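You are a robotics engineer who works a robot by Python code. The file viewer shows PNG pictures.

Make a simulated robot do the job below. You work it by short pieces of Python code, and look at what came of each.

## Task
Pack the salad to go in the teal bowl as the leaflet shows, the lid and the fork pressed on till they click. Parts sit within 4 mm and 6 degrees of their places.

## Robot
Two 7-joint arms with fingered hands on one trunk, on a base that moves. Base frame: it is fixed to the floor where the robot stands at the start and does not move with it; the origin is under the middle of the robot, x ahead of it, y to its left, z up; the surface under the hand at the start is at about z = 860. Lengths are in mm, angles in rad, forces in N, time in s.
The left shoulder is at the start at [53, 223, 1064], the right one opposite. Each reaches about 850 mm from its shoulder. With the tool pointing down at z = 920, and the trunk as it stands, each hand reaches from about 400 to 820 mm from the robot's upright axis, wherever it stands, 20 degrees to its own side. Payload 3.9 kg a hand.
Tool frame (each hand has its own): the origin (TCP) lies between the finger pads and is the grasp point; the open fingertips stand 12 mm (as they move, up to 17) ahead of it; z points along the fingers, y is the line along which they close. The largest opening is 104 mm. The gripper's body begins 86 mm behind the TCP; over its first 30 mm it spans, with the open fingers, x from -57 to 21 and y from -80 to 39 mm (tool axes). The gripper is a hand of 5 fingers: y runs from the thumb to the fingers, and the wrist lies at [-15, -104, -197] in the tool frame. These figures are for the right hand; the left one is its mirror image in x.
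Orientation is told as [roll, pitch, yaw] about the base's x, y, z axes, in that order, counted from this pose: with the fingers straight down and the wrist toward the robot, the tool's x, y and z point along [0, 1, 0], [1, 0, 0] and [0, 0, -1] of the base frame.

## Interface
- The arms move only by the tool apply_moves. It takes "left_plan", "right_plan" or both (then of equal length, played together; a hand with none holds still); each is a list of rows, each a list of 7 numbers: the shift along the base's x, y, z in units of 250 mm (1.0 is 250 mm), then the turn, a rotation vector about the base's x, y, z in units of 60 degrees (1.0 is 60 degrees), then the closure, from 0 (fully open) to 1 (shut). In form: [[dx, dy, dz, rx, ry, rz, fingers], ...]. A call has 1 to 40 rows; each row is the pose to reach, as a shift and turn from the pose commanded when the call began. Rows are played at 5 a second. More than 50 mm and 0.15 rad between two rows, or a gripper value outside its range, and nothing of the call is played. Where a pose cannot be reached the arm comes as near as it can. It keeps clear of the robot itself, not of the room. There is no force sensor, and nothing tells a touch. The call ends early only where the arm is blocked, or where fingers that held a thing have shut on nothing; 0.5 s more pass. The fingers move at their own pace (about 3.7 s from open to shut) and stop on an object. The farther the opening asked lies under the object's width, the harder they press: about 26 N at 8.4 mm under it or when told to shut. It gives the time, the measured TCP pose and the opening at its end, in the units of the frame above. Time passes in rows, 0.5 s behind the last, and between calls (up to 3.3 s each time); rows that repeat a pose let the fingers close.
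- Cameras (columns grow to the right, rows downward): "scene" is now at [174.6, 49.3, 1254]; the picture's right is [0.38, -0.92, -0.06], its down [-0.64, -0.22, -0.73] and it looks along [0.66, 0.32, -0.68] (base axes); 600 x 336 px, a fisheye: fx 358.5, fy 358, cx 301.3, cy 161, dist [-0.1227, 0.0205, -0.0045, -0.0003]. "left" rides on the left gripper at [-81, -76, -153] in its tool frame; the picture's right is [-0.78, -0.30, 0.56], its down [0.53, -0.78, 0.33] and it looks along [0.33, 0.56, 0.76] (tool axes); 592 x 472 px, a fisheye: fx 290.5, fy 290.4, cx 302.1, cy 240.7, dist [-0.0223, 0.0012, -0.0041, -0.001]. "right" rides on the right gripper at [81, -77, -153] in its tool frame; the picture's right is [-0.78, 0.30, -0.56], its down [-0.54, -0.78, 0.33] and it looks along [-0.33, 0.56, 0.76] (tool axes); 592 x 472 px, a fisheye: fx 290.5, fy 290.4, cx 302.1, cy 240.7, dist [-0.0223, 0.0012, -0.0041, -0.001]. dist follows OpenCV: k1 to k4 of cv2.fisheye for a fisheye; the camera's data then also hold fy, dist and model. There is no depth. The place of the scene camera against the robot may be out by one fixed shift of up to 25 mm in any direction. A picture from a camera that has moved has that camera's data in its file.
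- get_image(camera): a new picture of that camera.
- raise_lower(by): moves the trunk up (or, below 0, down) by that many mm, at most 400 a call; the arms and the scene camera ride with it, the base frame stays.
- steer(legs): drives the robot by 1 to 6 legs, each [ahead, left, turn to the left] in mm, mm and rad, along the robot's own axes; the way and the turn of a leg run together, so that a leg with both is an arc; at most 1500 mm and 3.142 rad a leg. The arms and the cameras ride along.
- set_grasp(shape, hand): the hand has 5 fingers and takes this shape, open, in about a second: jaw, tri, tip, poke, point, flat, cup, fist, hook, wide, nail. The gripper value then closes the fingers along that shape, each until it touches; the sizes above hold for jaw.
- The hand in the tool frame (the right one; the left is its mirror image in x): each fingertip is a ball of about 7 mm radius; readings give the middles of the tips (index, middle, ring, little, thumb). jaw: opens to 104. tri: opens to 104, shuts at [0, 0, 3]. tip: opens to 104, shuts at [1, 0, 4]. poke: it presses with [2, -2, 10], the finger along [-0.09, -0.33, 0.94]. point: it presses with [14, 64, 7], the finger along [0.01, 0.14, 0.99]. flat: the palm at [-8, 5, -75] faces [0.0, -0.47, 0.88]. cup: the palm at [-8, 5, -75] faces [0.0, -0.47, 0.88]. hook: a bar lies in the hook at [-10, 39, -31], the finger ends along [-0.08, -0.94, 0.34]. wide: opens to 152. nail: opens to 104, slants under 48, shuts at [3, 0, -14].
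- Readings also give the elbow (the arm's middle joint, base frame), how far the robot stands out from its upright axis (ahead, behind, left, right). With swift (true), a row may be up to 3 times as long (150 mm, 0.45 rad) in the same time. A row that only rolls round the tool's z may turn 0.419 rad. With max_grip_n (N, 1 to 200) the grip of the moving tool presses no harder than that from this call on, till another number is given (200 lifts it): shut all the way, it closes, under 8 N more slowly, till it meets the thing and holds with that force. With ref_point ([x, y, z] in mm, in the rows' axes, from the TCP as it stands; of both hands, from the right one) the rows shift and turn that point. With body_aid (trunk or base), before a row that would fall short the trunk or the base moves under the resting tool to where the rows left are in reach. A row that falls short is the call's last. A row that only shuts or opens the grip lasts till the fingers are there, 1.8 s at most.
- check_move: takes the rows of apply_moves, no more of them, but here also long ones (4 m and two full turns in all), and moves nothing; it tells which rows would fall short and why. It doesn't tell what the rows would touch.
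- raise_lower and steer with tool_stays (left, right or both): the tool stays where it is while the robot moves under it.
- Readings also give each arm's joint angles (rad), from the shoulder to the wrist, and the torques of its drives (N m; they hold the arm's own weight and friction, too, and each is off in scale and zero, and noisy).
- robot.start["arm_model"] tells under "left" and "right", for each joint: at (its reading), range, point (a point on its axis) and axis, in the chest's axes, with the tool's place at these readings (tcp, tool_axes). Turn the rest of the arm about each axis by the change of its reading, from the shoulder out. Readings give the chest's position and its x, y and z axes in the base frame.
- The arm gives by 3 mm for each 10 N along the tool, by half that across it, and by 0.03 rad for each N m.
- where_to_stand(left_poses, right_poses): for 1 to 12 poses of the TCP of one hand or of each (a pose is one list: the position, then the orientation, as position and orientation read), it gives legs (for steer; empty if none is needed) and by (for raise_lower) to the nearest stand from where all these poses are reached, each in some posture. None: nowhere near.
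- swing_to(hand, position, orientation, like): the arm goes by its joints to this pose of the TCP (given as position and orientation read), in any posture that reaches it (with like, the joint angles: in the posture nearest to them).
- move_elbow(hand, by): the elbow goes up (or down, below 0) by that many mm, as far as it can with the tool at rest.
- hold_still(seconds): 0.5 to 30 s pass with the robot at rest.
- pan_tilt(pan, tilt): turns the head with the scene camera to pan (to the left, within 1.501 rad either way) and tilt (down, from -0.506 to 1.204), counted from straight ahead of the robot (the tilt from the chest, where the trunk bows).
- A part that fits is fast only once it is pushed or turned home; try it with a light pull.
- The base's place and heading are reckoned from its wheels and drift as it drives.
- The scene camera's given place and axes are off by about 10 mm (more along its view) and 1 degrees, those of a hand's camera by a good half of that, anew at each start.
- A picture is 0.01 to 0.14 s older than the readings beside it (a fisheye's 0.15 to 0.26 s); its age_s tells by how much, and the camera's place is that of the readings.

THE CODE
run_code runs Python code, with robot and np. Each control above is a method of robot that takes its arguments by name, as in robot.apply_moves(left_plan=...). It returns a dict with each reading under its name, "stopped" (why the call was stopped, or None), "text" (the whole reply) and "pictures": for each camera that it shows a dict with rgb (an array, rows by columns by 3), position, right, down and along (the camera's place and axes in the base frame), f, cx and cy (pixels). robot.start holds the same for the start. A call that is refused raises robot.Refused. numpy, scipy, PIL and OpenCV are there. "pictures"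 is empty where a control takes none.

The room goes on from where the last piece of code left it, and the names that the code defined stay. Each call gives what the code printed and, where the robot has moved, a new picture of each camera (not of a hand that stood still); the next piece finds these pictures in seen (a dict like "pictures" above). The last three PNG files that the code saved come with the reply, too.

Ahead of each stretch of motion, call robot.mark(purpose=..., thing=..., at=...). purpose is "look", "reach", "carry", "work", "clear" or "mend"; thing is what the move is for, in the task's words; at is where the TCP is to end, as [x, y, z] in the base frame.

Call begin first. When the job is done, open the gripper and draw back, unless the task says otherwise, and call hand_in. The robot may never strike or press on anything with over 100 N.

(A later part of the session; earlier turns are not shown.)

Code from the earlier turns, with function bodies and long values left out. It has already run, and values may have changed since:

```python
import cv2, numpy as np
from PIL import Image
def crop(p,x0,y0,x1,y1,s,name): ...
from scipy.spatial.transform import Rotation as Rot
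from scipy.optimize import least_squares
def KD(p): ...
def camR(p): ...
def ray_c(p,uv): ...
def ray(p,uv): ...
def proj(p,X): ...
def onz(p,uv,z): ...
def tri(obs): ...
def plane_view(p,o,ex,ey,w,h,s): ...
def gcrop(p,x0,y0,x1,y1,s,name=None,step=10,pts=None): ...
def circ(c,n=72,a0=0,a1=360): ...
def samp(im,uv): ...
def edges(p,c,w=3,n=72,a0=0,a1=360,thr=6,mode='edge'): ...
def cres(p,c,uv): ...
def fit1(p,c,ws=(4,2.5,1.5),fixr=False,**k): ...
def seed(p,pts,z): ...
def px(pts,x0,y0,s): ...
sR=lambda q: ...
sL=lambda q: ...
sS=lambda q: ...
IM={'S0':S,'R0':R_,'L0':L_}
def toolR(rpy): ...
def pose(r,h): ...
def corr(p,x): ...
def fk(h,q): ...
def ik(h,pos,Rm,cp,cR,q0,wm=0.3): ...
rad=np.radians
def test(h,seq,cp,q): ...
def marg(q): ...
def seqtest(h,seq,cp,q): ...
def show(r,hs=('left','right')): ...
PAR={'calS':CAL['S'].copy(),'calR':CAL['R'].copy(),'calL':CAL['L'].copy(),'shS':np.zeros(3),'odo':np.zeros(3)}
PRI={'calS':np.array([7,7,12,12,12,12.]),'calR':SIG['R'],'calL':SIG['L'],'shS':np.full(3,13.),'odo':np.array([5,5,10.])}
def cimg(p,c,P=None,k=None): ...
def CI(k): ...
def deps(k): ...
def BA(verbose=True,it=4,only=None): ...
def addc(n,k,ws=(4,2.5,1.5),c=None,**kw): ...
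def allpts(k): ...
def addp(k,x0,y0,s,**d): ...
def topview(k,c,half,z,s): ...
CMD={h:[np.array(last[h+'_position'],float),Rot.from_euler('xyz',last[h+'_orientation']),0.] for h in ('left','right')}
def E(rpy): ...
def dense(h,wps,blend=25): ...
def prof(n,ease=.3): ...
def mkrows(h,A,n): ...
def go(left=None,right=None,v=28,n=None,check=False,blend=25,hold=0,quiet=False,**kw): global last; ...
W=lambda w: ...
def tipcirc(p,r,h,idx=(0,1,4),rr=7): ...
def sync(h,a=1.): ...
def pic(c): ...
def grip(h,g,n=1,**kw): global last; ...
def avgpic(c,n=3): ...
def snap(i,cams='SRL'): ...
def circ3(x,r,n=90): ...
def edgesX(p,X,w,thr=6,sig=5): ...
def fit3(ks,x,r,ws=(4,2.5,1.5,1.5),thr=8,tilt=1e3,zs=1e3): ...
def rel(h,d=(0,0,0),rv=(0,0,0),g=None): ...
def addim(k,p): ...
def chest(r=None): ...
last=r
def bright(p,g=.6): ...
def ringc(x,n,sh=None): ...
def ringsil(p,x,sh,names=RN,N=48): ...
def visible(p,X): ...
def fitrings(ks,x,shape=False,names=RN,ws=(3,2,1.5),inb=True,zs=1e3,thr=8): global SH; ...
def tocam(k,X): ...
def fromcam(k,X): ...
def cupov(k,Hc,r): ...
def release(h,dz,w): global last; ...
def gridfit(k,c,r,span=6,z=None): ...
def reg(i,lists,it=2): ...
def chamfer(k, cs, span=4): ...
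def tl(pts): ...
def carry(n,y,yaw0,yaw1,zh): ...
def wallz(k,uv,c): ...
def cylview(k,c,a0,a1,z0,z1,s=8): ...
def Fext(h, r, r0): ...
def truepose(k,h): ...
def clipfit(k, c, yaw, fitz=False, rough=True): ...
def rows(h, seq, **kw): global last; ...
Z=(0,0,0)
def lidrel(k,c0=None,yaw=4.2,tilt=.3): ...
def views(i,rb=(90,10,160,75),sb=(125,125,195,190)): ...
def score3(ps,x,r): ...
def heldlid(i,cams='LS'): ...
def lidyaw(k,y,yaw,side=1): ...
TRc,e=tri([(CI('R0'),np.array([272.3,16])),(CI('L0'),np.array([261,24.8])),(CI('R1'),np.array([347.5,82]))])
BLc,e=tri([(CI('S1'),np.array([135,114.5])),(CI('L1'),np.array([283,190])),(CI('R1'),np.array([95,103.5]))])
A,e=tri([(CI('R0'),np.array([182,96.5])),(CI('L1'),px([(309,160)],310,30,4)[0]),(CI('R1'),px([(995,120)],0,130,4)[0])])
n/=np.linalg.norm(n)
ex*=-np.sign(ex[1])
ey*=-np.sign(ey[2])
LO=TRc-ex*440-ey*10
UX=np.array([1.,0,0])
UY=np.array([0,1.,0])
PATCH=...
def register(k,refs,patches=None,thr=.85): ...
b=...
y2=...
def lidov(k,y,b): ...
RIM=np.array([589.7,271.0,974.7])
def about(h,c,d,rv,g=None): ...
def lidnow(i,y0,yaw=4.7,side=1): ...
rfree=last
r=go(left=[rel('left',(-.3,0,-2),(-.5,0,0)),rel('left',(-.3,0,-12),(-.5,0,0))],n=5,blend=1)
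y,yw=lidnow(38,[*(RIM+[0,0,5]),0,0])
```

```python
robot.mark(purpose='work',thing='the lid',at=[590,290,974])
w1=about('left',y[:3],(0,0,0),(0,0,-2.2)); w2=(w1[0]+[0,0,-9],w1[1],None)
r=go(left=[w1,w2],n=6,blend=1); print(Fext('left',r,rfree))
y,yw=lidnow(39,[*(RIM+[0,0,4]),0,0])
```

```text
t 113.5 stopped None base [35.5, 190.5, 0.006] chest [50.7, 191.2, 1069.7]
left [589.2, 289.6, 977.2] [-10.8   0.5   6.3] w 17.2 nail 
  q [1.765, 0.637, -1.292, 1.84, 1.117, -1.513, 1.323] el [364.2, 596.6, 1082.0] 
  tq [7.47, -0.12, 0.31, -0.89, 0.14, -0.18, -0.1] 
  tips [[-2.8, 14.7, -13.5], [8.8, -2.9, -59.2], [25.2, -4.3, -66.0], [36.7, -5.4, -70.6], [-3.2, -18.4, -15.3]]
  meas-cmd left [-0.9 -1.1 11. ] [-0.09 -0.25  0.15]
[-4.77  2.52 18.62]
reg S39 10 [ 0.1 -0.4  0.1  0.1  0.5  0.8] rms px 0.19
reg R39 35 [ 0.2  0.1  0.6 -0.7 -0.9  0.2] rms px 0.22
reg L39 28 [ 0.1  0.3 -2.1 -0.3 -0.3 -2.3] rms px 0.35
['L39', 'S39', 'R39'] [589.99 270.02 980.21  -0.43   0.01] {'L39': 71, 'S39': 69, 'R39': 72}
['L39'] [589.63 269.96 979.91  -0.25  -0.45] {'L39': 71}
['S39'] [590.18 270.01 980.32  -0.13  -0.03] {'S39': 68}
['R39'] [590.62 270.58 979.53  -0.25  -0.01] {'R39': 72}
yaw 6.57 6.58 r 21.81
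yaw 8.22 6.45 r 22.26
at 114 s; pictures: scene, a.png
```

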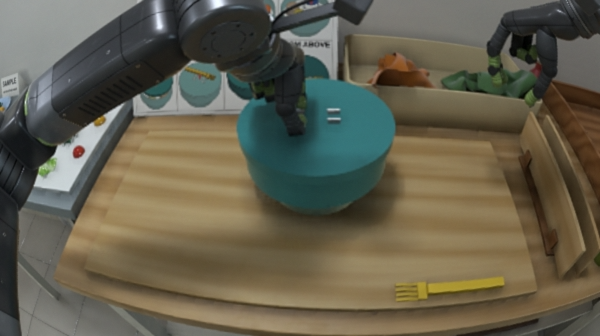

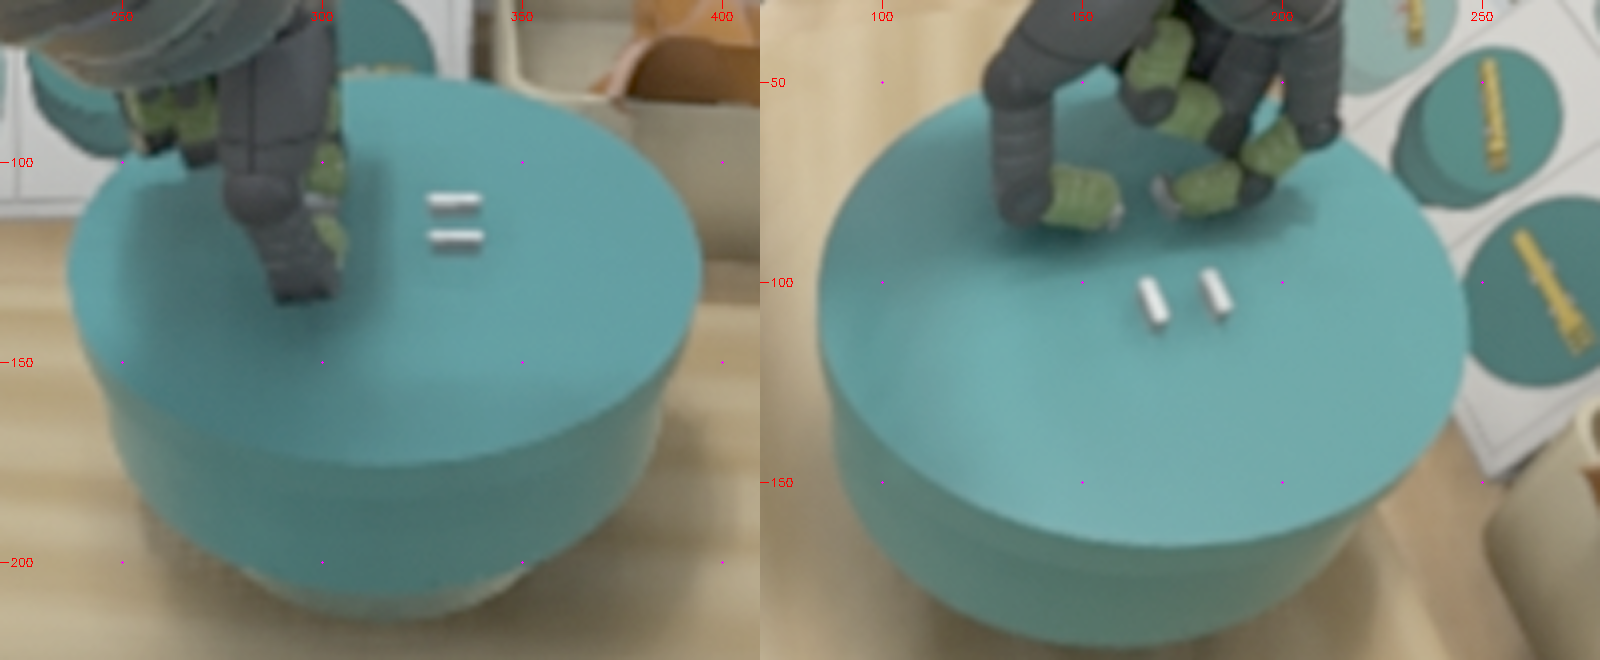

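```python
r=go(left=[rel('left',(-.5,.3,-10))],n=4); print(Fext('left',r,rfree))
y,yw=lidnow(40,[*(RIM+[0,-.8,4]),0,0])
```

```text
t 114.5 stopped None base [35.5, 190.5, 0.006] chest [52.0, 190.7, 1066.8]
left [588.9, 290.7, 974.5] [-11.    0.1   6.1] w 19.7 nail 
  q [1.778, 0.648, -1.312, 1.848, 1.119, -1.492, 1.333] el [360.8, 599.1, 1081.2] 
  tq [0.81, -0.26, -4.49, -0.48, 1.24, -1.08, -0.34] 
  tips [[-2.3, 15.6, -14.4], [8.8, -2.9, -59.2], [25.2, -4.3, -66.0], [36.7, -5.4, -70.6], [-3.1, -17.2, -16.4]]
  meas-cmd left [-0.7 -0.3 18.3] [-0.28 -0.68 -0.02]
[-4.75  2.77 30.97]
reg S40 10 [ 0.  -0.5  0.4 -0.6  0.3  0.9] rms px 0.25
reg R40 35 [-0.1 -0.1 -0.6  1.4 -2.2 -0.2] rms px 0.21
reg L40 28 [ 0.3  0.8 -1.3 -1.8 -1.1 -1.2] rms px 0.35
['L40', 'S40', 'R40'] [589.58 269.87 979.44  -0.24   0.07] {'L40': 75, 'S40': 72, 'R40': 67}
['L40'] [589.28 269.79 979.23  -0.08  -0.34] {'L40': 75}
['S40'] [589.62 269.76 979.34   0.01   0.18] {'S40': 72}
['R40'] [590.38 270.69 978.47  -0.03   0.02] {'R40': 71}
yaw 6.93 7.71 r 21.81
yaw 8.09 8.24 r 21.64
at 115 s; pictures: scene, a.png
```

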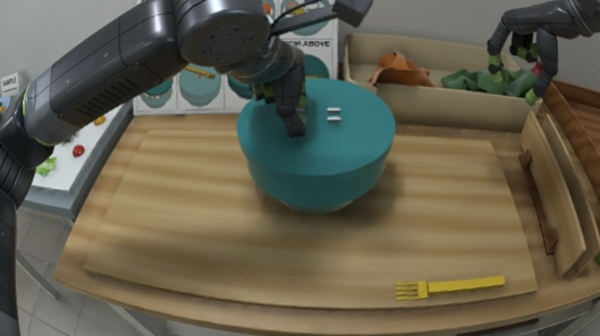

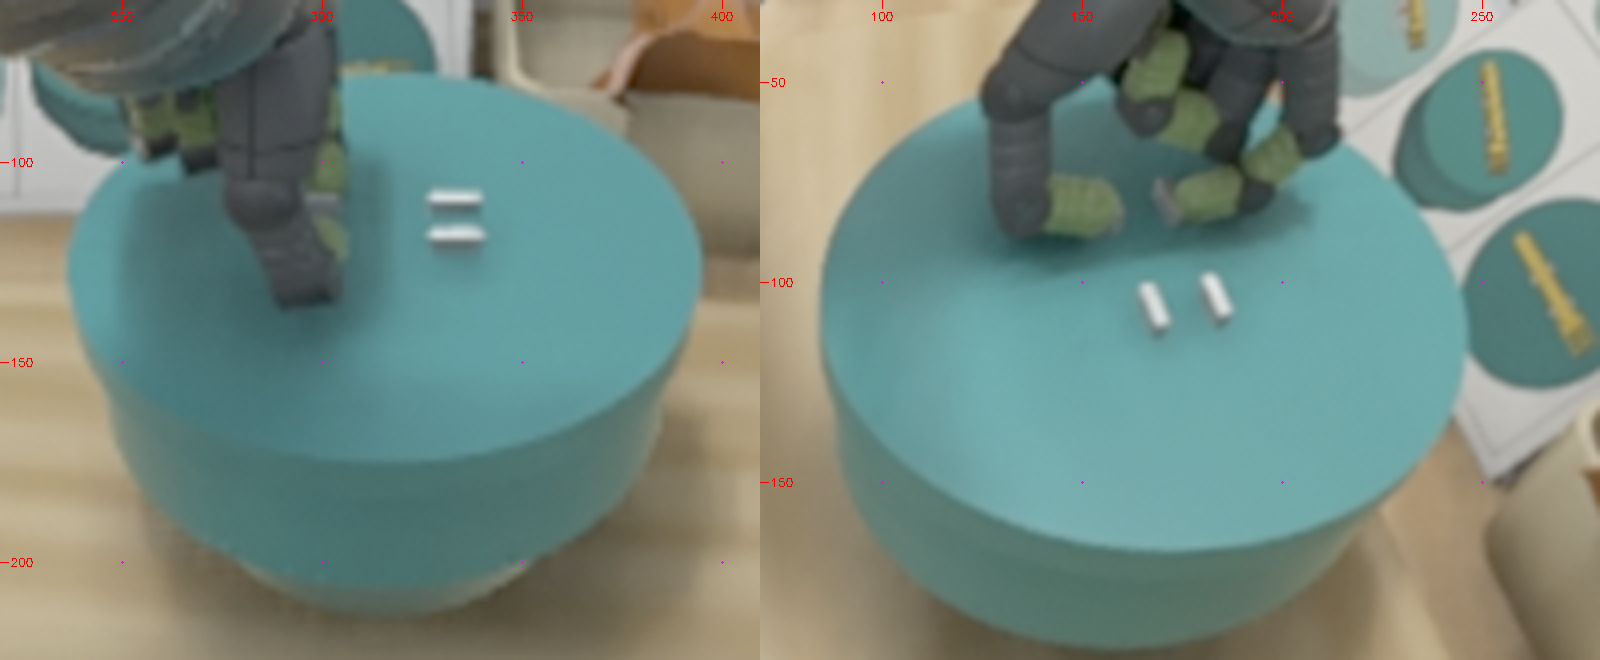

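```python
print(CMD['left'][0])
p=CMD['left'][0].copy()
r=go(left=[([p[0]+.5,p[1]-.5,982.5],None)],n=7); print(Fext('left',r,rfree))
y,yw=lidnow(41,[*(RIM+[0,-.8,7]),0,0])
B=[589.6,270.2,0,94.1]
Image.fromarray(np.vstack([np.hstack([cylview('S%d'%i,B,172,202,850,1000,5) for i in (37,38,39,40,41)]),np.hstack([cylview('R%d'%i,B,233,263,900,1000,5) for i in (37,38,39,40,41)])])).save('b.png')
```

```text
[589.55 290.97 956.25]
t 116.3 stopped None base [35.6, 190.5, 0.006] chest [55.6, 191.0, 1067.5]
left [588.6, 288.3, 982.1] [-10.5   0.9   6.1] w 15.0 nail 
  q [1.796, 0.637, -1.299, 1.841, 1.143, -1.522, 1.326] el [361.3, 595.1, 1088.7] 
  tq [19.26, -0.43, 9.15, -0.8, -1.19, 0.69, 0.11] 
  tips [[-3.0, 14.4, -13.0], [8.8, -2.9, -59.2], [25.2, -4.3, -66.0], [36.7, -5.4, -70.6], [-3.2, -18.5, -13.7]]
  meas-cmd left [-1.5 -2.2 -0.4] [ 0.09  0.17 -0.02]
[ 0.15 -0.35 -4.91]
reg S41 9 [ 0.4 -0.3  0.2  0.   0.1  1.1] rms px 0.16
reg R41 32 [-0.5  0.5  1.3 -0.7 -3.1  0.2] rms px 0.20
reg L41 27 [ 0.7  0.5 -0.2 -1.3  2.1 -1. ] rms px 0.34
['L41', 'S41', 'R41'] [590.32 268.89 982.18   1.79   0.27] {'L41': 76, 'S41': 72, 'R41': 69}
['L41'] [590.25 268.68 982.2    1.99   0.14] {'L41': 75}
['S41'] [590.33 269.33 981.99   2.07   0.29] {'S41': 71}
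['R41'] [591.04 269.9  980.7    2.06   0.28] {'R41': 68}
yaw 7.24 7.1 r 22.02
yaw 6.65 8.85 r 22.29
at 116 s; pictures: scene, left, a.png, b.png
```

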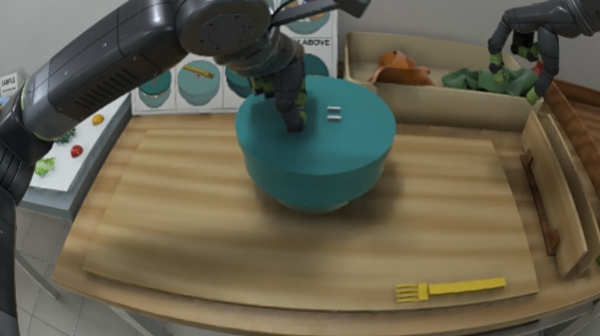

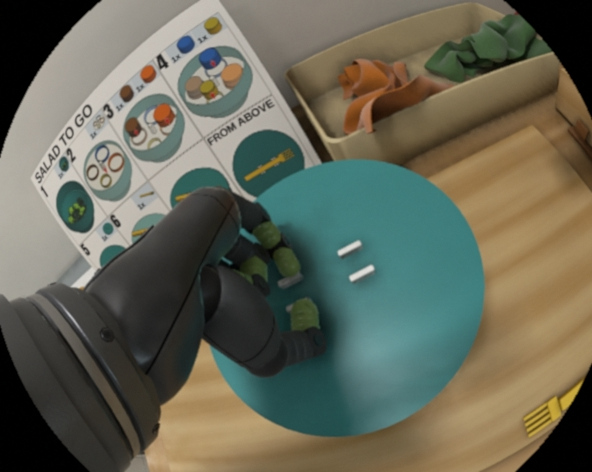

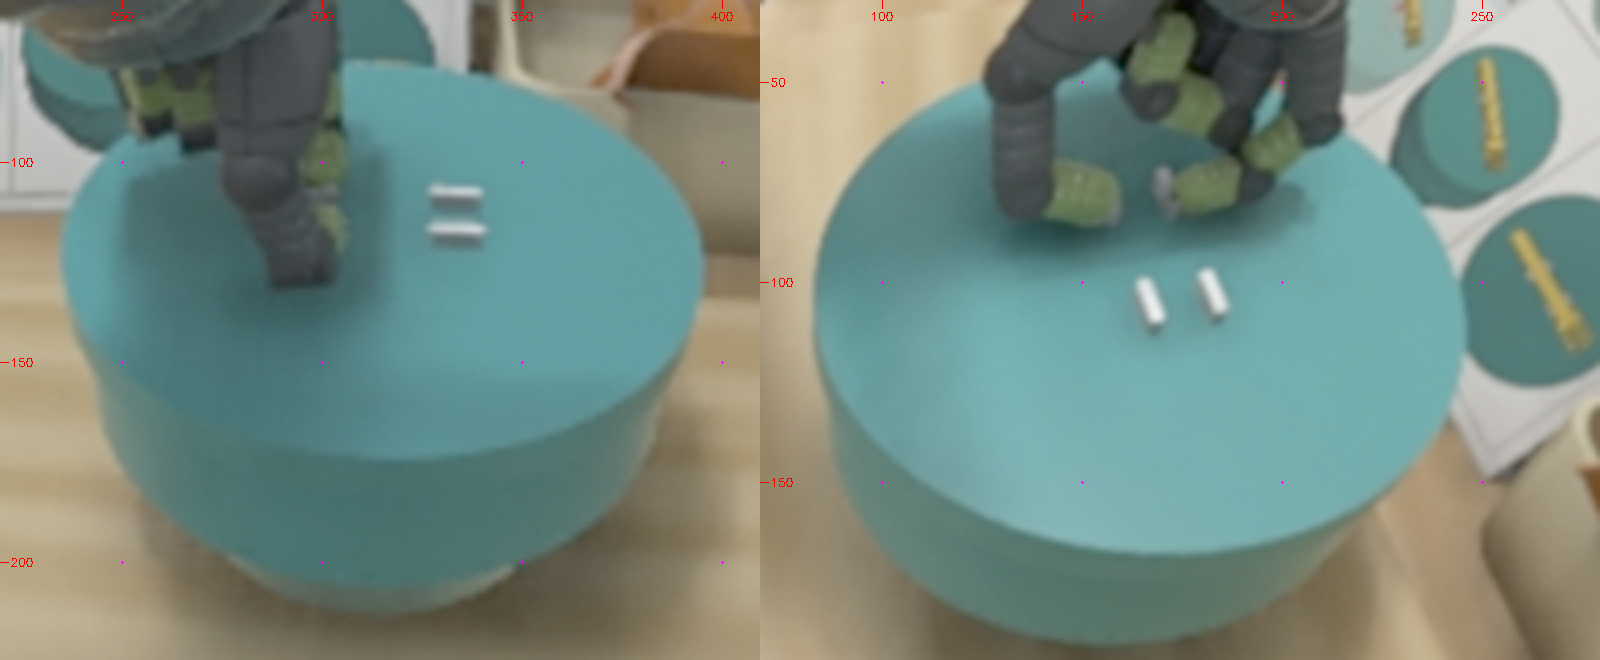

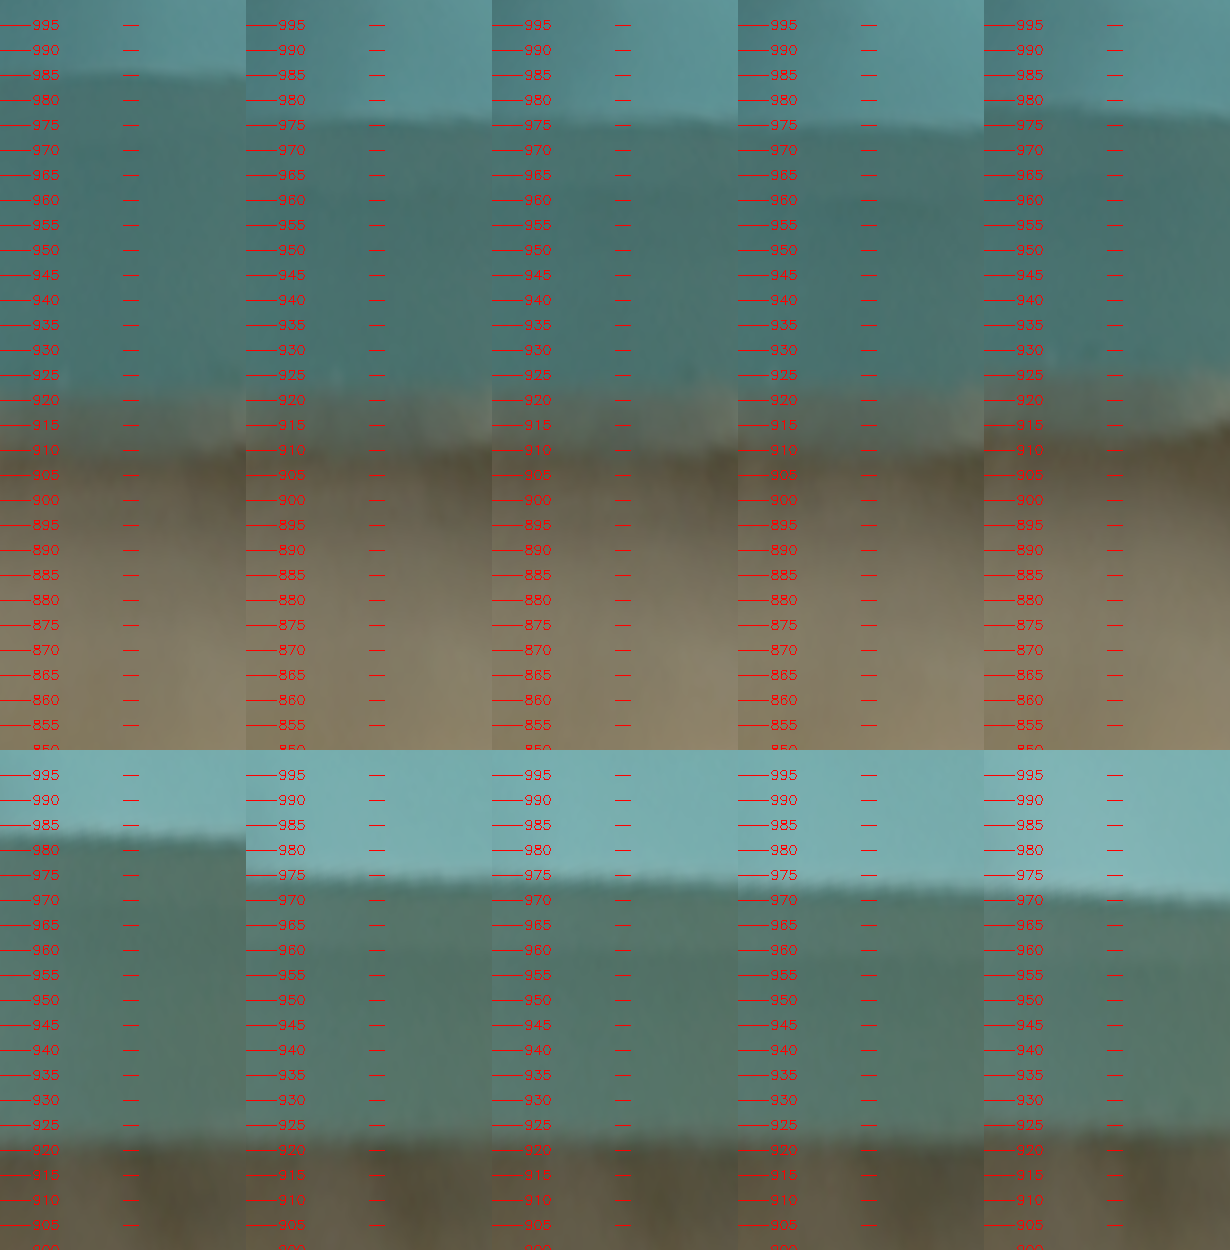

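```python
robot.mark(purpose='clear',thing='the lid',at=[590,290,1015])
r=rows('left',[((0,.4,-3),Z,1),((0,.8,-5.3),Z,1),((0,.8,-5.3),Z,W(33))])
FE,FT=PAR['p_fend'].copy(),PAR['p_ftip'].copy(); fu=np.r_[(FT-FE)[:2],0]; fu/=np.linalg.norm(fu); FY=np.degrees(np.arctan2(-fu[0],fu[1])); print(FE,FT,FY)
G=FE+72.7*fu-2.5*fu; p0=CMD['left'][0].copy(); print(G)
wl=[(p0+[0,0,35],[-6,0,2],W(33)),([500,165,1022],[0,0,-95],W(30)),([G[0]+3,G[1]+3,960],[0,0,-171],W(27)),([G[0],G[1],884],[0,0,FY-180],W(27))]
wr=[([620,-60,1160],[0,0,27])]
t=go(left=wl,right=wr,check=True,n=38,blend=18)
```

```text
t 118.2 stopped None base [35.5, 190.5, 0.006] chest [54.6, 191.0, 1068.6]
left [589.2, 289.6, 975.3] [-10.6   0.9   6.1] w 33.1 nail 
  q [1.784, 0.641, -1.302, 1.845, 1.133, -1.515, 1.328] el [360.8, 594.9, 1083.6] 
  tq [16.15, 0.17, 6.85, -0.71, -0.64, 0.37, -0.02] 
  tips [[-2.6, 23.9, -14.1], [9.4, -3.7, -47.4], [25.6, -7.5, -58.5], [36.5, -7.8, -63.3], [-2.2, -25.6, -15.4]]
  meas-cmd [-0.9 -1.7 -1.9]
[431.78   4.67 876.98] [419.76 153.38 871.08] 4.619664276061659
[426.12  74.64 876.98]
38 rows: left hand would fall short: row 35, 36, 37, 38 (row 35: the arm would meet the robot's body; short by 5.0 mm and 1.885 rad; another posture of the arm reaches the last pose; with body_aid the robot looks for a place from which the rows are in reach)
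right hand would fall short: row 19, 20, 21, 22, 23, 24, 25, 26, 27, 28, 29, 30, 31, 32, 33, 34, 35, 36, 37, 38 (row 19: joint 7 at its end (1 is at the shoulder); short by 5.0 mm and 0.0 rad; another posture of the arm reaches the last pose; with body_aid the robot looks for a place from which the rows are in reach)
left fingertips at the last pose, as now bent (base frame): [[402.0, 74.0, 898.0], [431.0, 65.0, 932.0], [435.0, 49.0, 942.0], [437.0, 38.0, 948.0], [451.0, 78.0, 899.0]]
right fingertips at the last pose, as now bent (base frame): [[637.0, -41.0, 1155.0], [645.0, -57.0, 1155.0], [624.0, -86.0, 1216.0], [628.0, -97.0, 1222.0], [596.0, -72.0, 1158.0]]
at 118 s; pictures: scene, left
```

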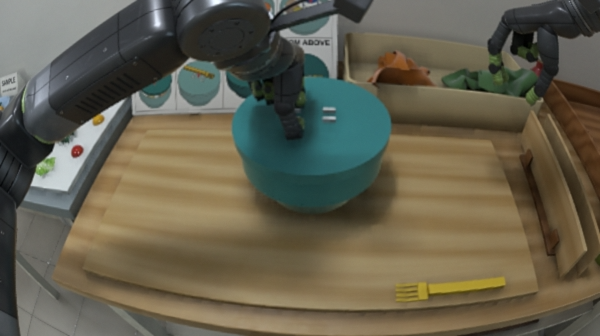

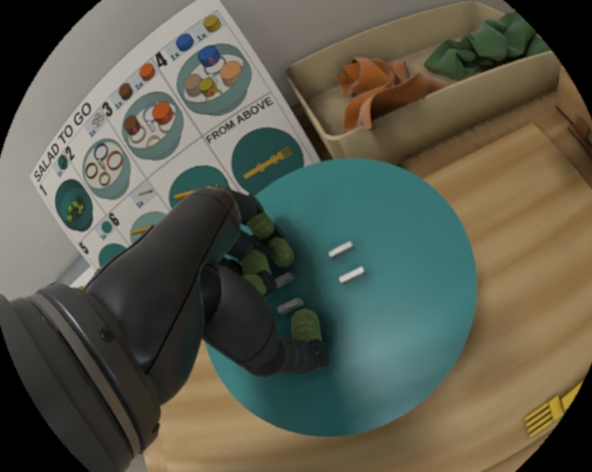

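```python
y,yw=lidnow(42,[590,275,979.5,0,0],7); LID=y.copy(); LYAW=yw
wl=[(p0+[0,0,35],[-6,0,2],W(33)),([500,165,1022],[0,0,-92],W(30)),([G[0]+8,G[1]+8,965],[0,0,-158],W(27)),([G[0],G[1],915],[0,0,-168],W(27))]
wr=[([620,-50,1150],[0,0,14])]
t=go(left=wl,right=wr,check=True,n=36,blend=18)
```

```text
reg S42 10 [ 0.5 -0.1 -0.3  0.1 -0.3  0.4] rms px 0.30
reg R42 36 [ 0.3  1.   0.1 -0.1 -1.3  0.6] rms px 0.21
reg L42 28 [ 0.4 -0.1 -0.4 -0.8  0.4 -1. ] rms px 0.37
['L42', 'S42', 'R42'] [590.51 274.96 979.73  -0.28  -0.06] {'L42': 73, 'S42': 71, 'R42': 64}
['L42'] [590.28 274.83 979.6   -0.11  -0.36] {'L42': 73}
['S42'] [590.65 275.24 979.44   0.05   0.06] {'S42': 70}
['R42'] [591.38 275.8  978.67   0.01   0.01] {'R42': 71}
yaw 5.25 6.08 r 22.17
yaw 6.12 5.48 r 21.96
36 rows: every row is in reach
left fingertips at the last pose, as now bent (base frame): [[402.0, 71.0, 929.0], [432.0, 66.0, 963.0], [438.0, 51.0, 973.0], [442.0, 39.0, 979.0], [450.0, 81.0, 930.0]]
right fingertips at the last pose, as now bent (base frame): [[641.0, -36.0, 1145.0], [645.0, -53.0, 1145.0], [618.0, -76.0, 1206.0], [619.0, -88.0, 1212.0], [594.0, -57.0, 1148.0]]
at 118 s; pictures: scene, a.png
```

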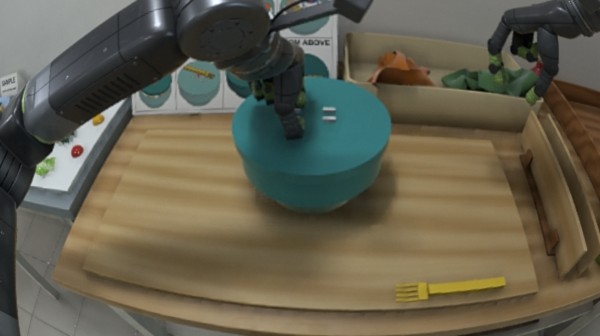

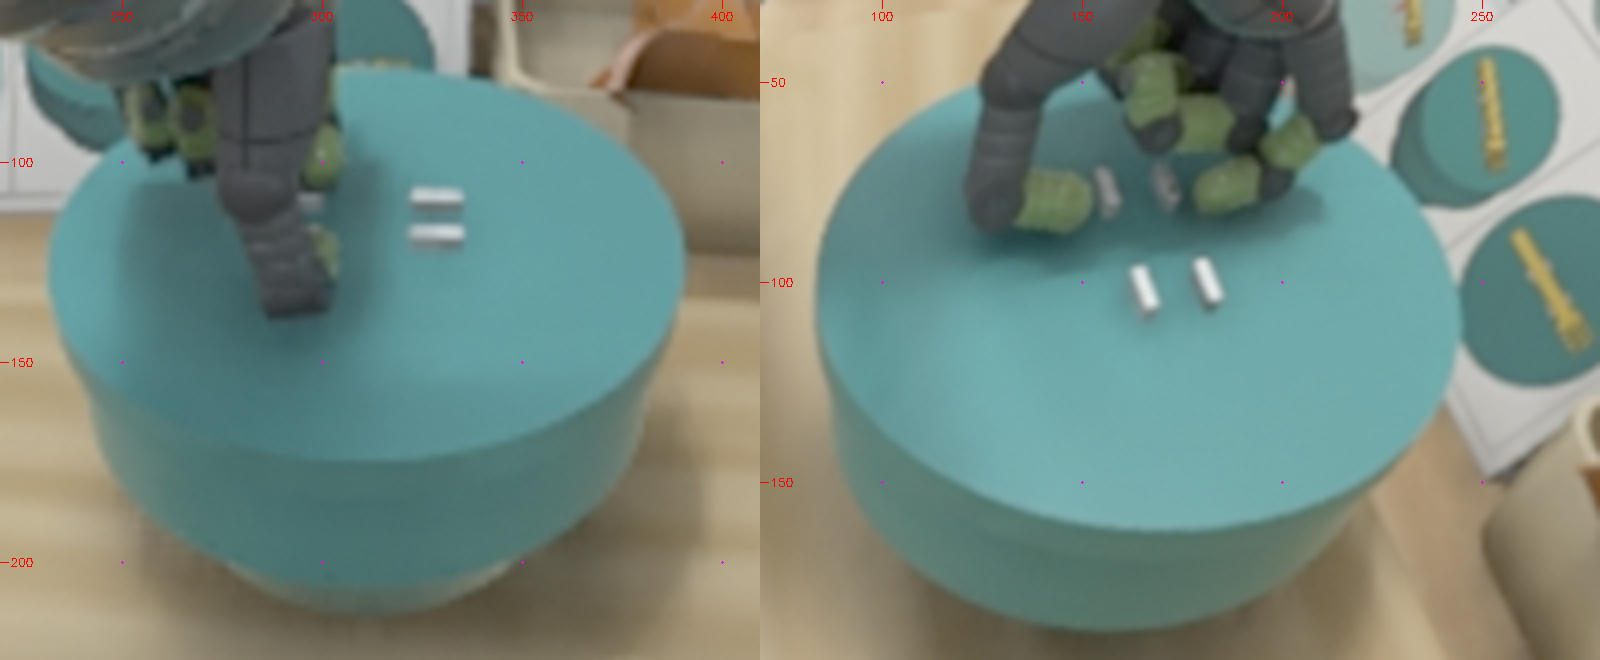

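```python
robot.mark(purpose='reach',thing='the fork',at=[float(G[0]),float(G[1]),869.])
r=go(left=wl,right=wr,n=36,blend=18)
snap(43)
t=go(left=[([G[0],G[1],885],[0,0,FY-180]),([G[0],G[1],868],None)],check=True,n=6,blend=4)
```

```text
t 126.7 stopped None base [35.5, 190.5, 0.006] chest [54.4, 188.4, 1068.8]
left [427.8, 73.9, 916.0] [   0.2    0.1 -168. ] w 27.7 nail 
  q [1.819, -0.105, -1.546, 1.134, 2.295, -1.684, -1.641] el [412.4, 363.0, 1096.6] 
  tq [16.62, 0.95, 6.15, -0.93, 0.77, -0.11, -0.03] 
  tips [[-1.2, 20.9, -14.3], [8.6, -4.0, -47.3], [25.0, -7.2, -56.6], [36.0, -8.5, -61.7], [-2.0, -21.4, -14.7]]
right [618.6, -49.2, 1149.5] [ 0.1  0.2 14.2] w 37.2 tri 
  q [2.072, 0.723, -1.169, 1.353, -1.702, 1.653, -2.756] el [332.7, -234.1, 1158.1] 
  tq [15.24, -3.09, 6.51, 0.04, -0.31, -0.69, 0.03] 
  tips [[9.5, 24.8, 5.0], [-8.8, 24.9, 4.0], [-25.2, -7.5, -56.3], [-36.5, -9.3, -62.1], [0.2, -25.6, 1.2]]
  meas-cmd left [ 1.7 -0.7  1. ] [-0.16 -0.09 -0.05]
  meas-cmd right [-1.4  0.8 -0.5] [-0.    0.24  0.15]
6 rows: every row is in reach
left fingertips at the last pose, as now bent (base frame): [[405.0, 74.0, 882.0], [431.0, 65.0, 915.0], [435.0, 49.0, 924.0], [437.0, 39.0, 930.0], [448.0, 78.0, 883.0]]
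at 127 s; pictures: scene, right, left
```

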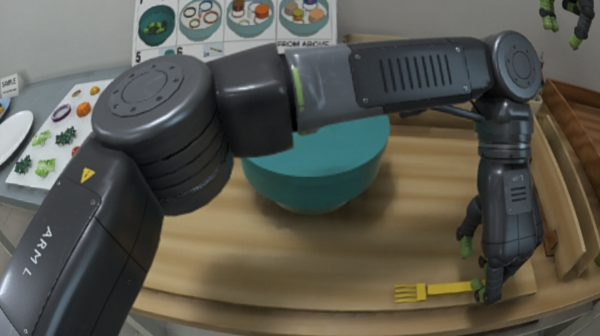

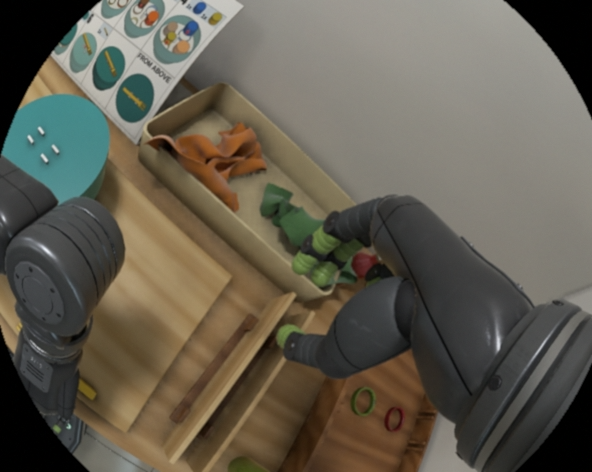

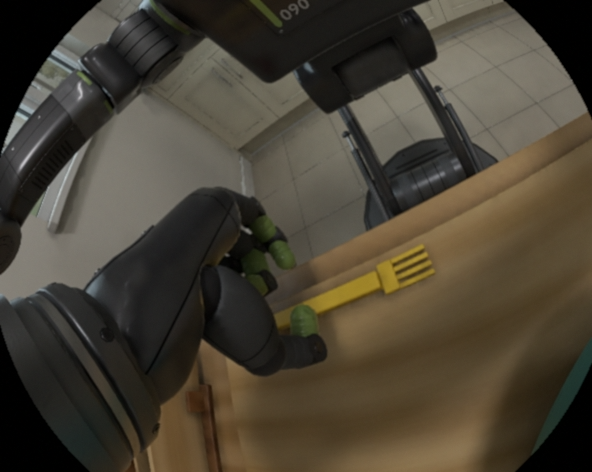

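```python
def forkpts(c,yaw,tilt=(0,0)):
    # c: middle of the underside; yaw 0: tines to -y
    a=rad(yaw); Rt=Rot.from_rotvec(rad([tilt[0],tilt[1],0])); u=Rt.apply([np.sin(a),-np.cos(a),0]); v=Rt.apply([np.cos(a),np.sin(a),0]); n=Rt.apply([0,0,1])
    L=[(s,w,8) for s in np.linspace(-74.7,35.5,23) for w in (-7,7)]+[(s,w,8) for s in (-74.7,35.5) for w in (-3.5,0,3.5)]+[(s,w,3) for s in np.linspace(35.5,74.7,9) for w in (-12,12)]+[(74.7,w,3) for w in (-6,0,6)]
    L=np.array(L); return np.array(c)+L[:,:1]*u+L[:,1:2]*v+L[:,2:]*n
FC=np.r_[(FE+74.7*fu)[:2],869]
gcrop(bright(CI('L43')),255,215,455,365,7,'a.png',20,proj(CI('L43'),forkpts(FC,FY+180)))
Image.fromarray(np.hstack([gcrop(CI('L22'),255,90,345,215,7,None,20,proj(CI('L22'),forkpts(FC,FY+180)))[:870],gcrop(CI('R8'),20,250,130,395,6,None,20,proj(CI('R8'),forkpts(FC,FY+180)))])).save('b.png')
```

```text
at 127 s; pictures: a.png, b.png
```

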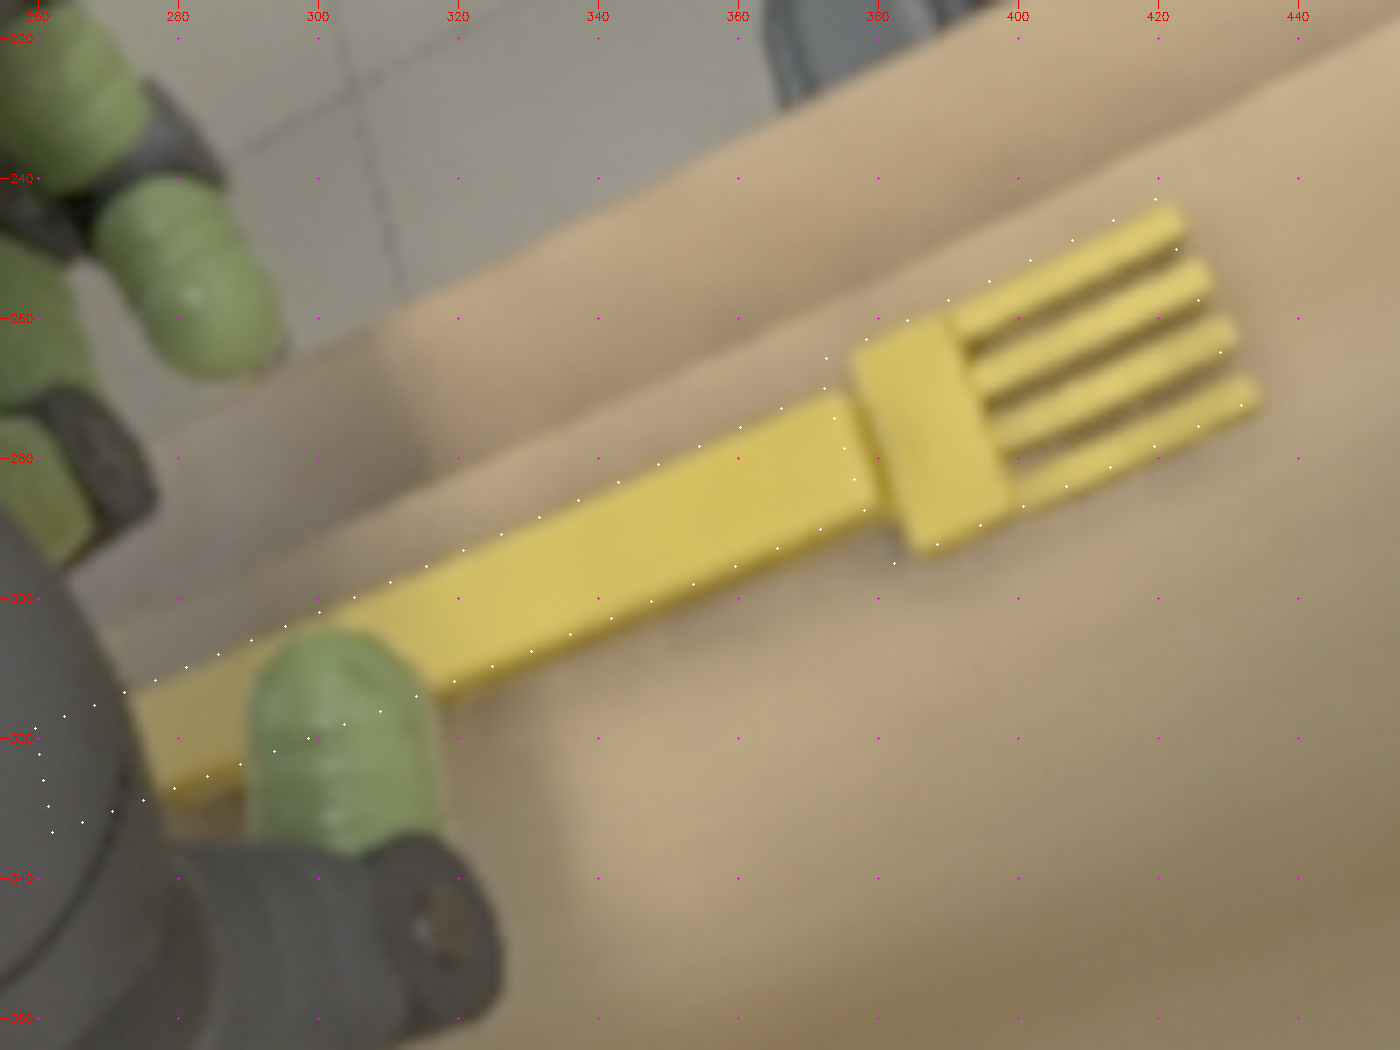

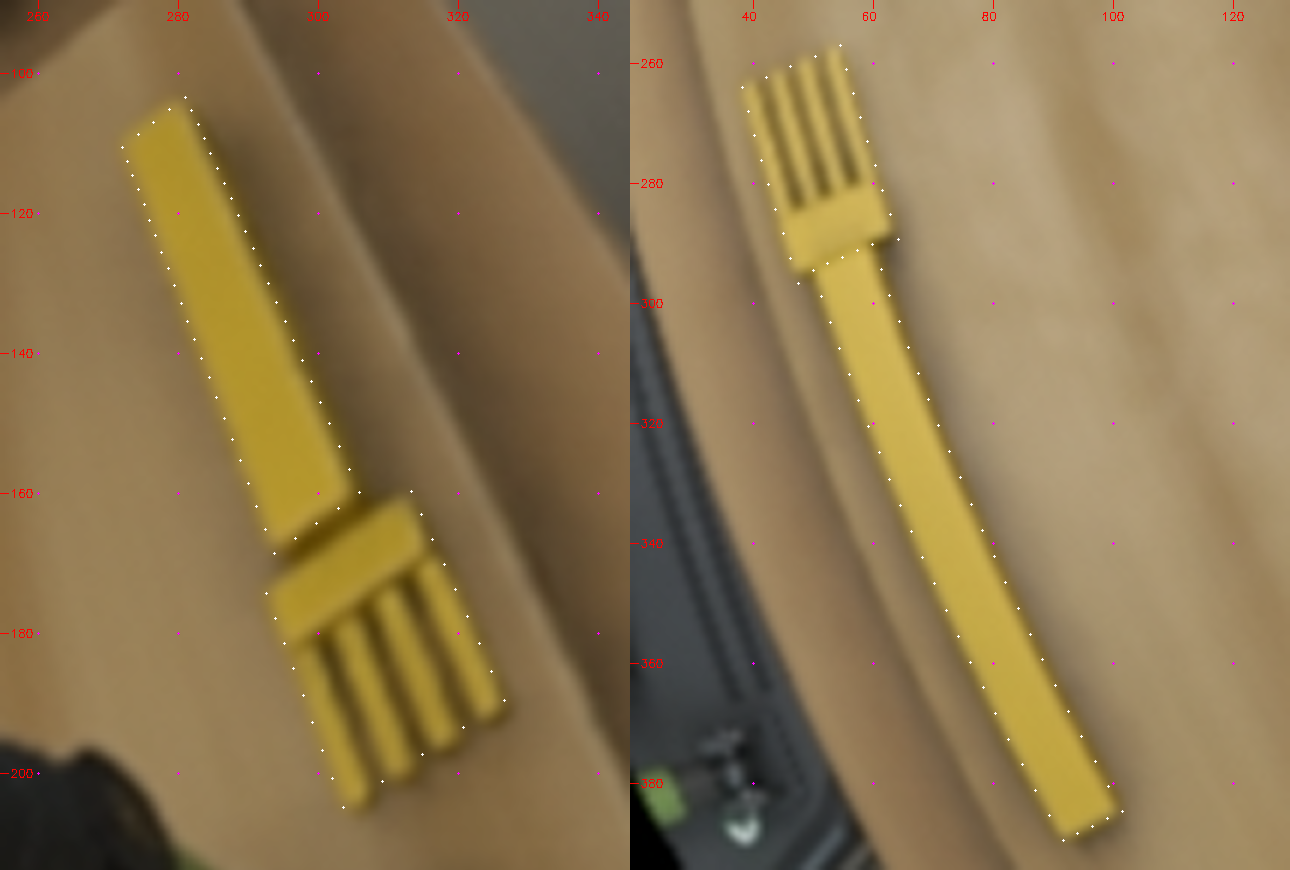

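```python
rfree=last
r=go(left=[([G[0]-1,G[1]+1.8,885],[0,0,FY-180]),([G[0]-1,G[1]+1.8,869],None)],n=7,blend=4); print(Fext('left',r,rfree))
snap(44)
gcrop(bright(CI('L44')),245,205,445,365,7,'a.png',20,proj(CI('L44'),forkpts(FC,FY+180)))
gcrop(bright(CI('S44')),385,235,525,335,8,'b.png',20,proj(CI('S44'),forkpts(FC,FY+180)))
```

```text
t 128.5 stopped None base [35.5, 190.5, 0.006] chest [54.4, 188.3, 1068.8]
left [425.4, 75.7, 869.0] [  -0.2   -0.3 -175. ] w 27.7 nail 
  q [1.735, -0.138, -1.578, 1.11, 2.22, -1.714, -1.765] el [414.5, 350.4, 1068.8] 
  tq [16.6, -0.29, 6.35, 0.02, 0.78, -0.05, 0.04] 
  tips [[-1.2, 20.9, -14.3], [8.6, -4.0, -47.3], [25.0, -7.2, -56.6], [36.0, -8.5, -61.7], [-2.0, -21.4, -14.7]]
  meas-cmd left [ 0.3 -0.7 -0. ] [0.15 0.3  0.4 ]
[1.01 0.28 0.98]
at 129 s; pictures: scene, left, a.png, b.png
```

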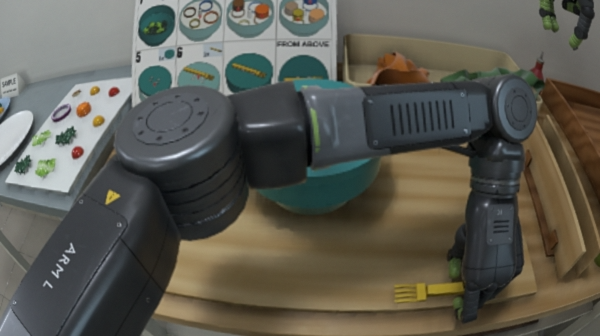

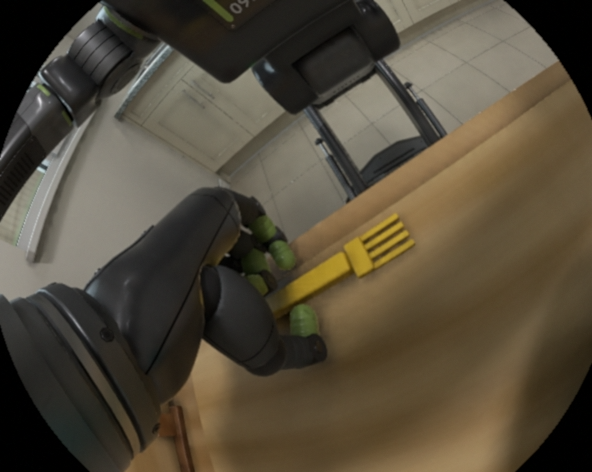

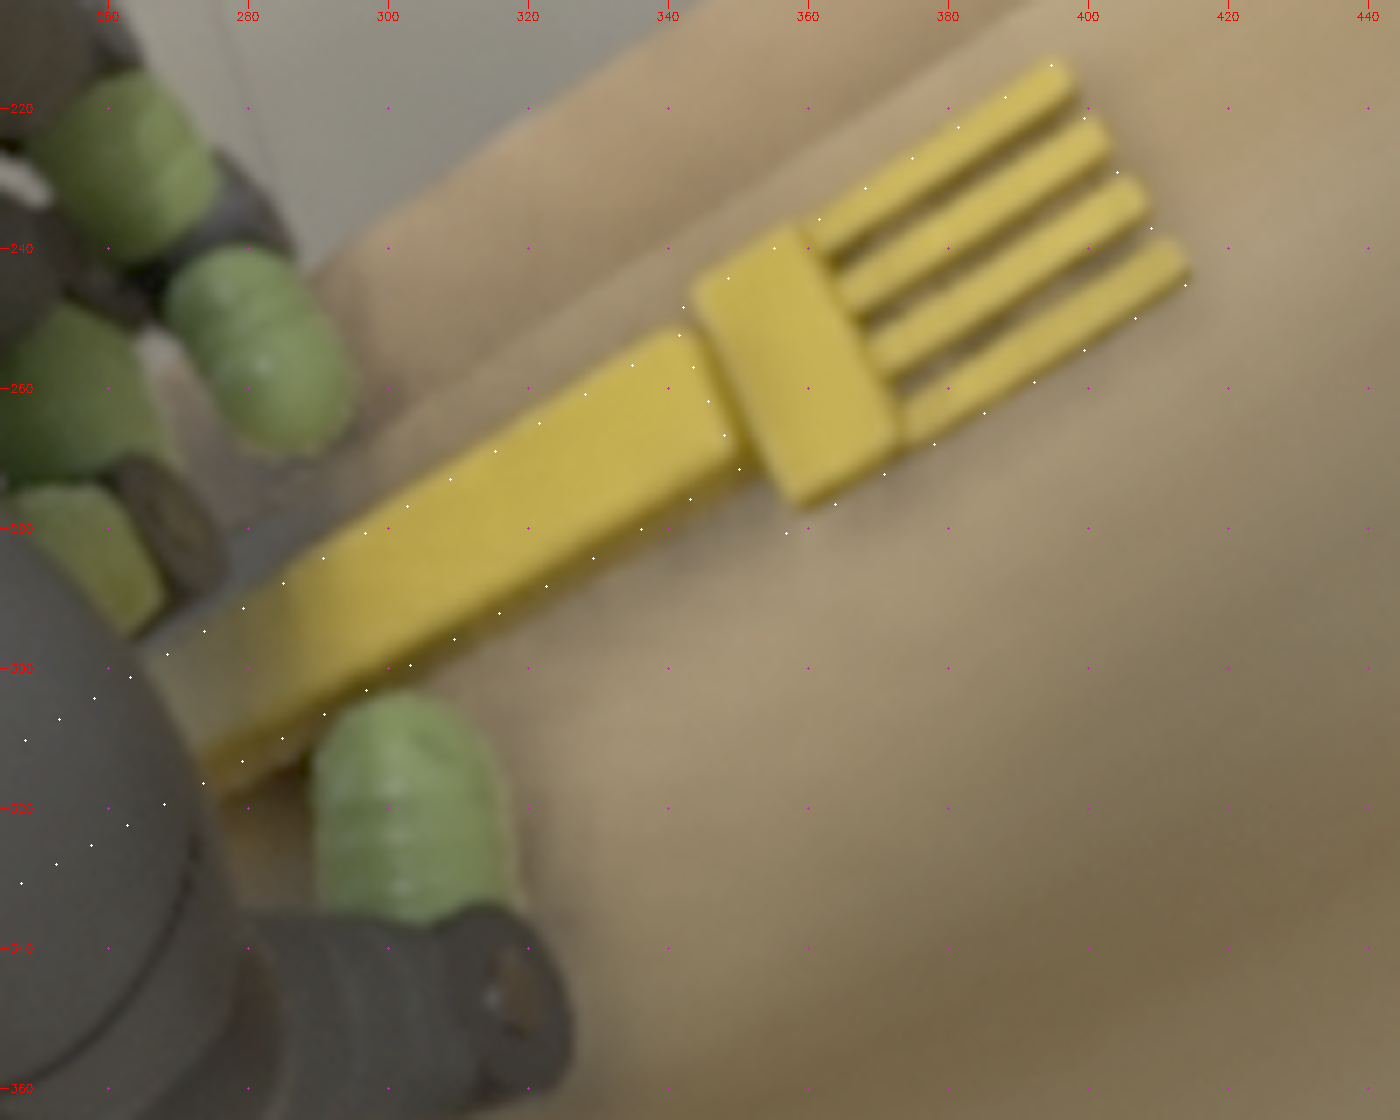

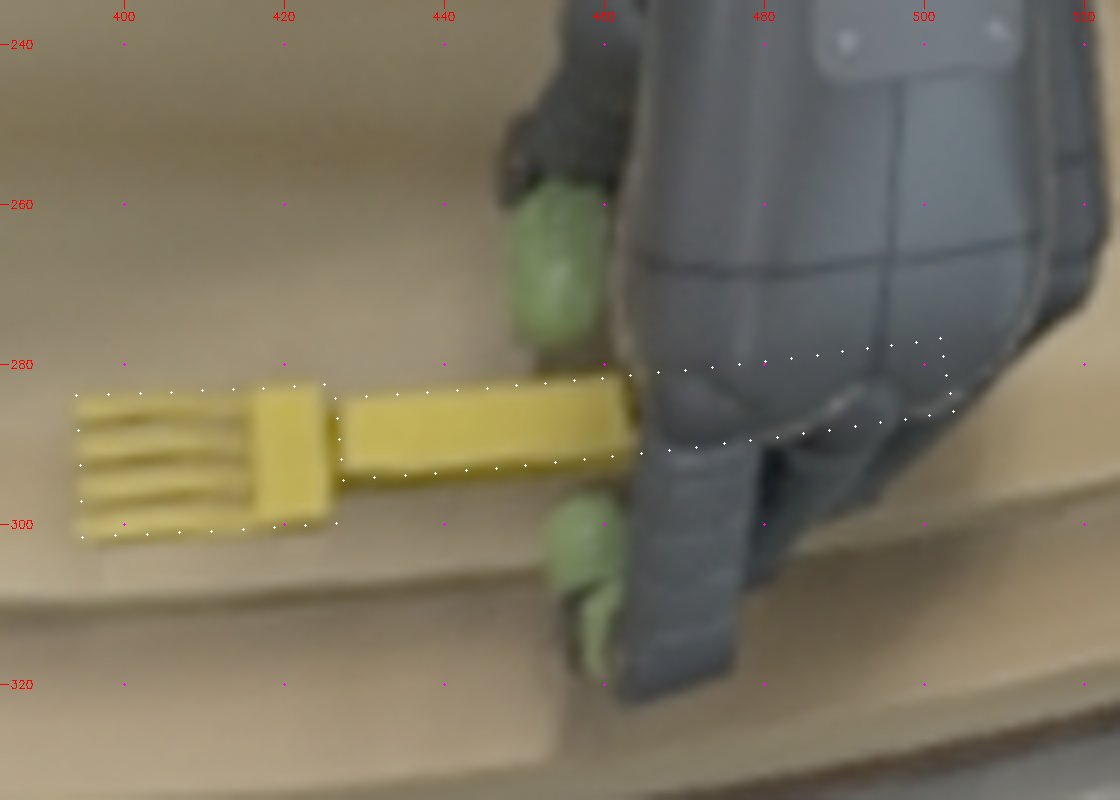

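```python
r=grip('left',1,n=2,max_grip_n=10); snap(45,'L')
robot.mark(purpose='carry',thing='the fork',at=[590,280,980])
r=rows('left',[((0,0,5),Z,1),((0,0,13),Z,1),((0,0,22),Z,1)])
snap(46)
Image.fromarray(np.hstack([gcrop(bright(CI(k)),245,200,425,365,4,None,20) for k in ('L45','L46')])).save('a.png')
gcrop(bright(CI('S46')),385,235,525,335,8,'b.png',20)
```

```text
t 130.5 stopped None base [35.5, 190.5, 0.006] chest [54.3, 188.2, 1068.8]
left [424.6, 75.9, 870.3] [  -0.2   -0.3 -175. ] w 7.4 nail 
  q [1.735, -0.14, -1.578, 1.11, 2.22, -1.714, -1.763] el [414.5, 350.4, 1068.8] 
  tq [16.92, 0.65, 5.7, -0.21, 0.61, -0.16, 0.0] 
  tips [[-4.0, 10.7, -13.1], [8.6, -3.9, -55.4], [24.8, -7.6, -62.3], [35.4, -7.8, -68.5], [-4.3, -13.7, -15.7]]
t 131.6 stopped None base [35.5, 190.5, 0.006] chest [54.3, 189.9, 1068.4]
left [424.0, 75.6, 891.7] [  -0.2   -0.3 -175. ] w 7.2 nail 
  q [1.782, -0.136, -1.566, 1.11, 2.26, -1.735, -1.749] el [412.9, 351.9, 1081.9] 
  tq [17.07, 0.07, 6.11, -0.72, 0.8, -0.19, -0.02] 
  tips [[-4.0, 10.7, -13.1], [8.9, -2.8, -59.0], [24.3, -4.7, -65.3], [37.2, -6.3, -69.9], [-3.1, -14.5, -15.0]]
  meas-cmd [-1.1 -0.8  0.7]
at 132 s; pictures: scene, left, a.png, b.png
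```

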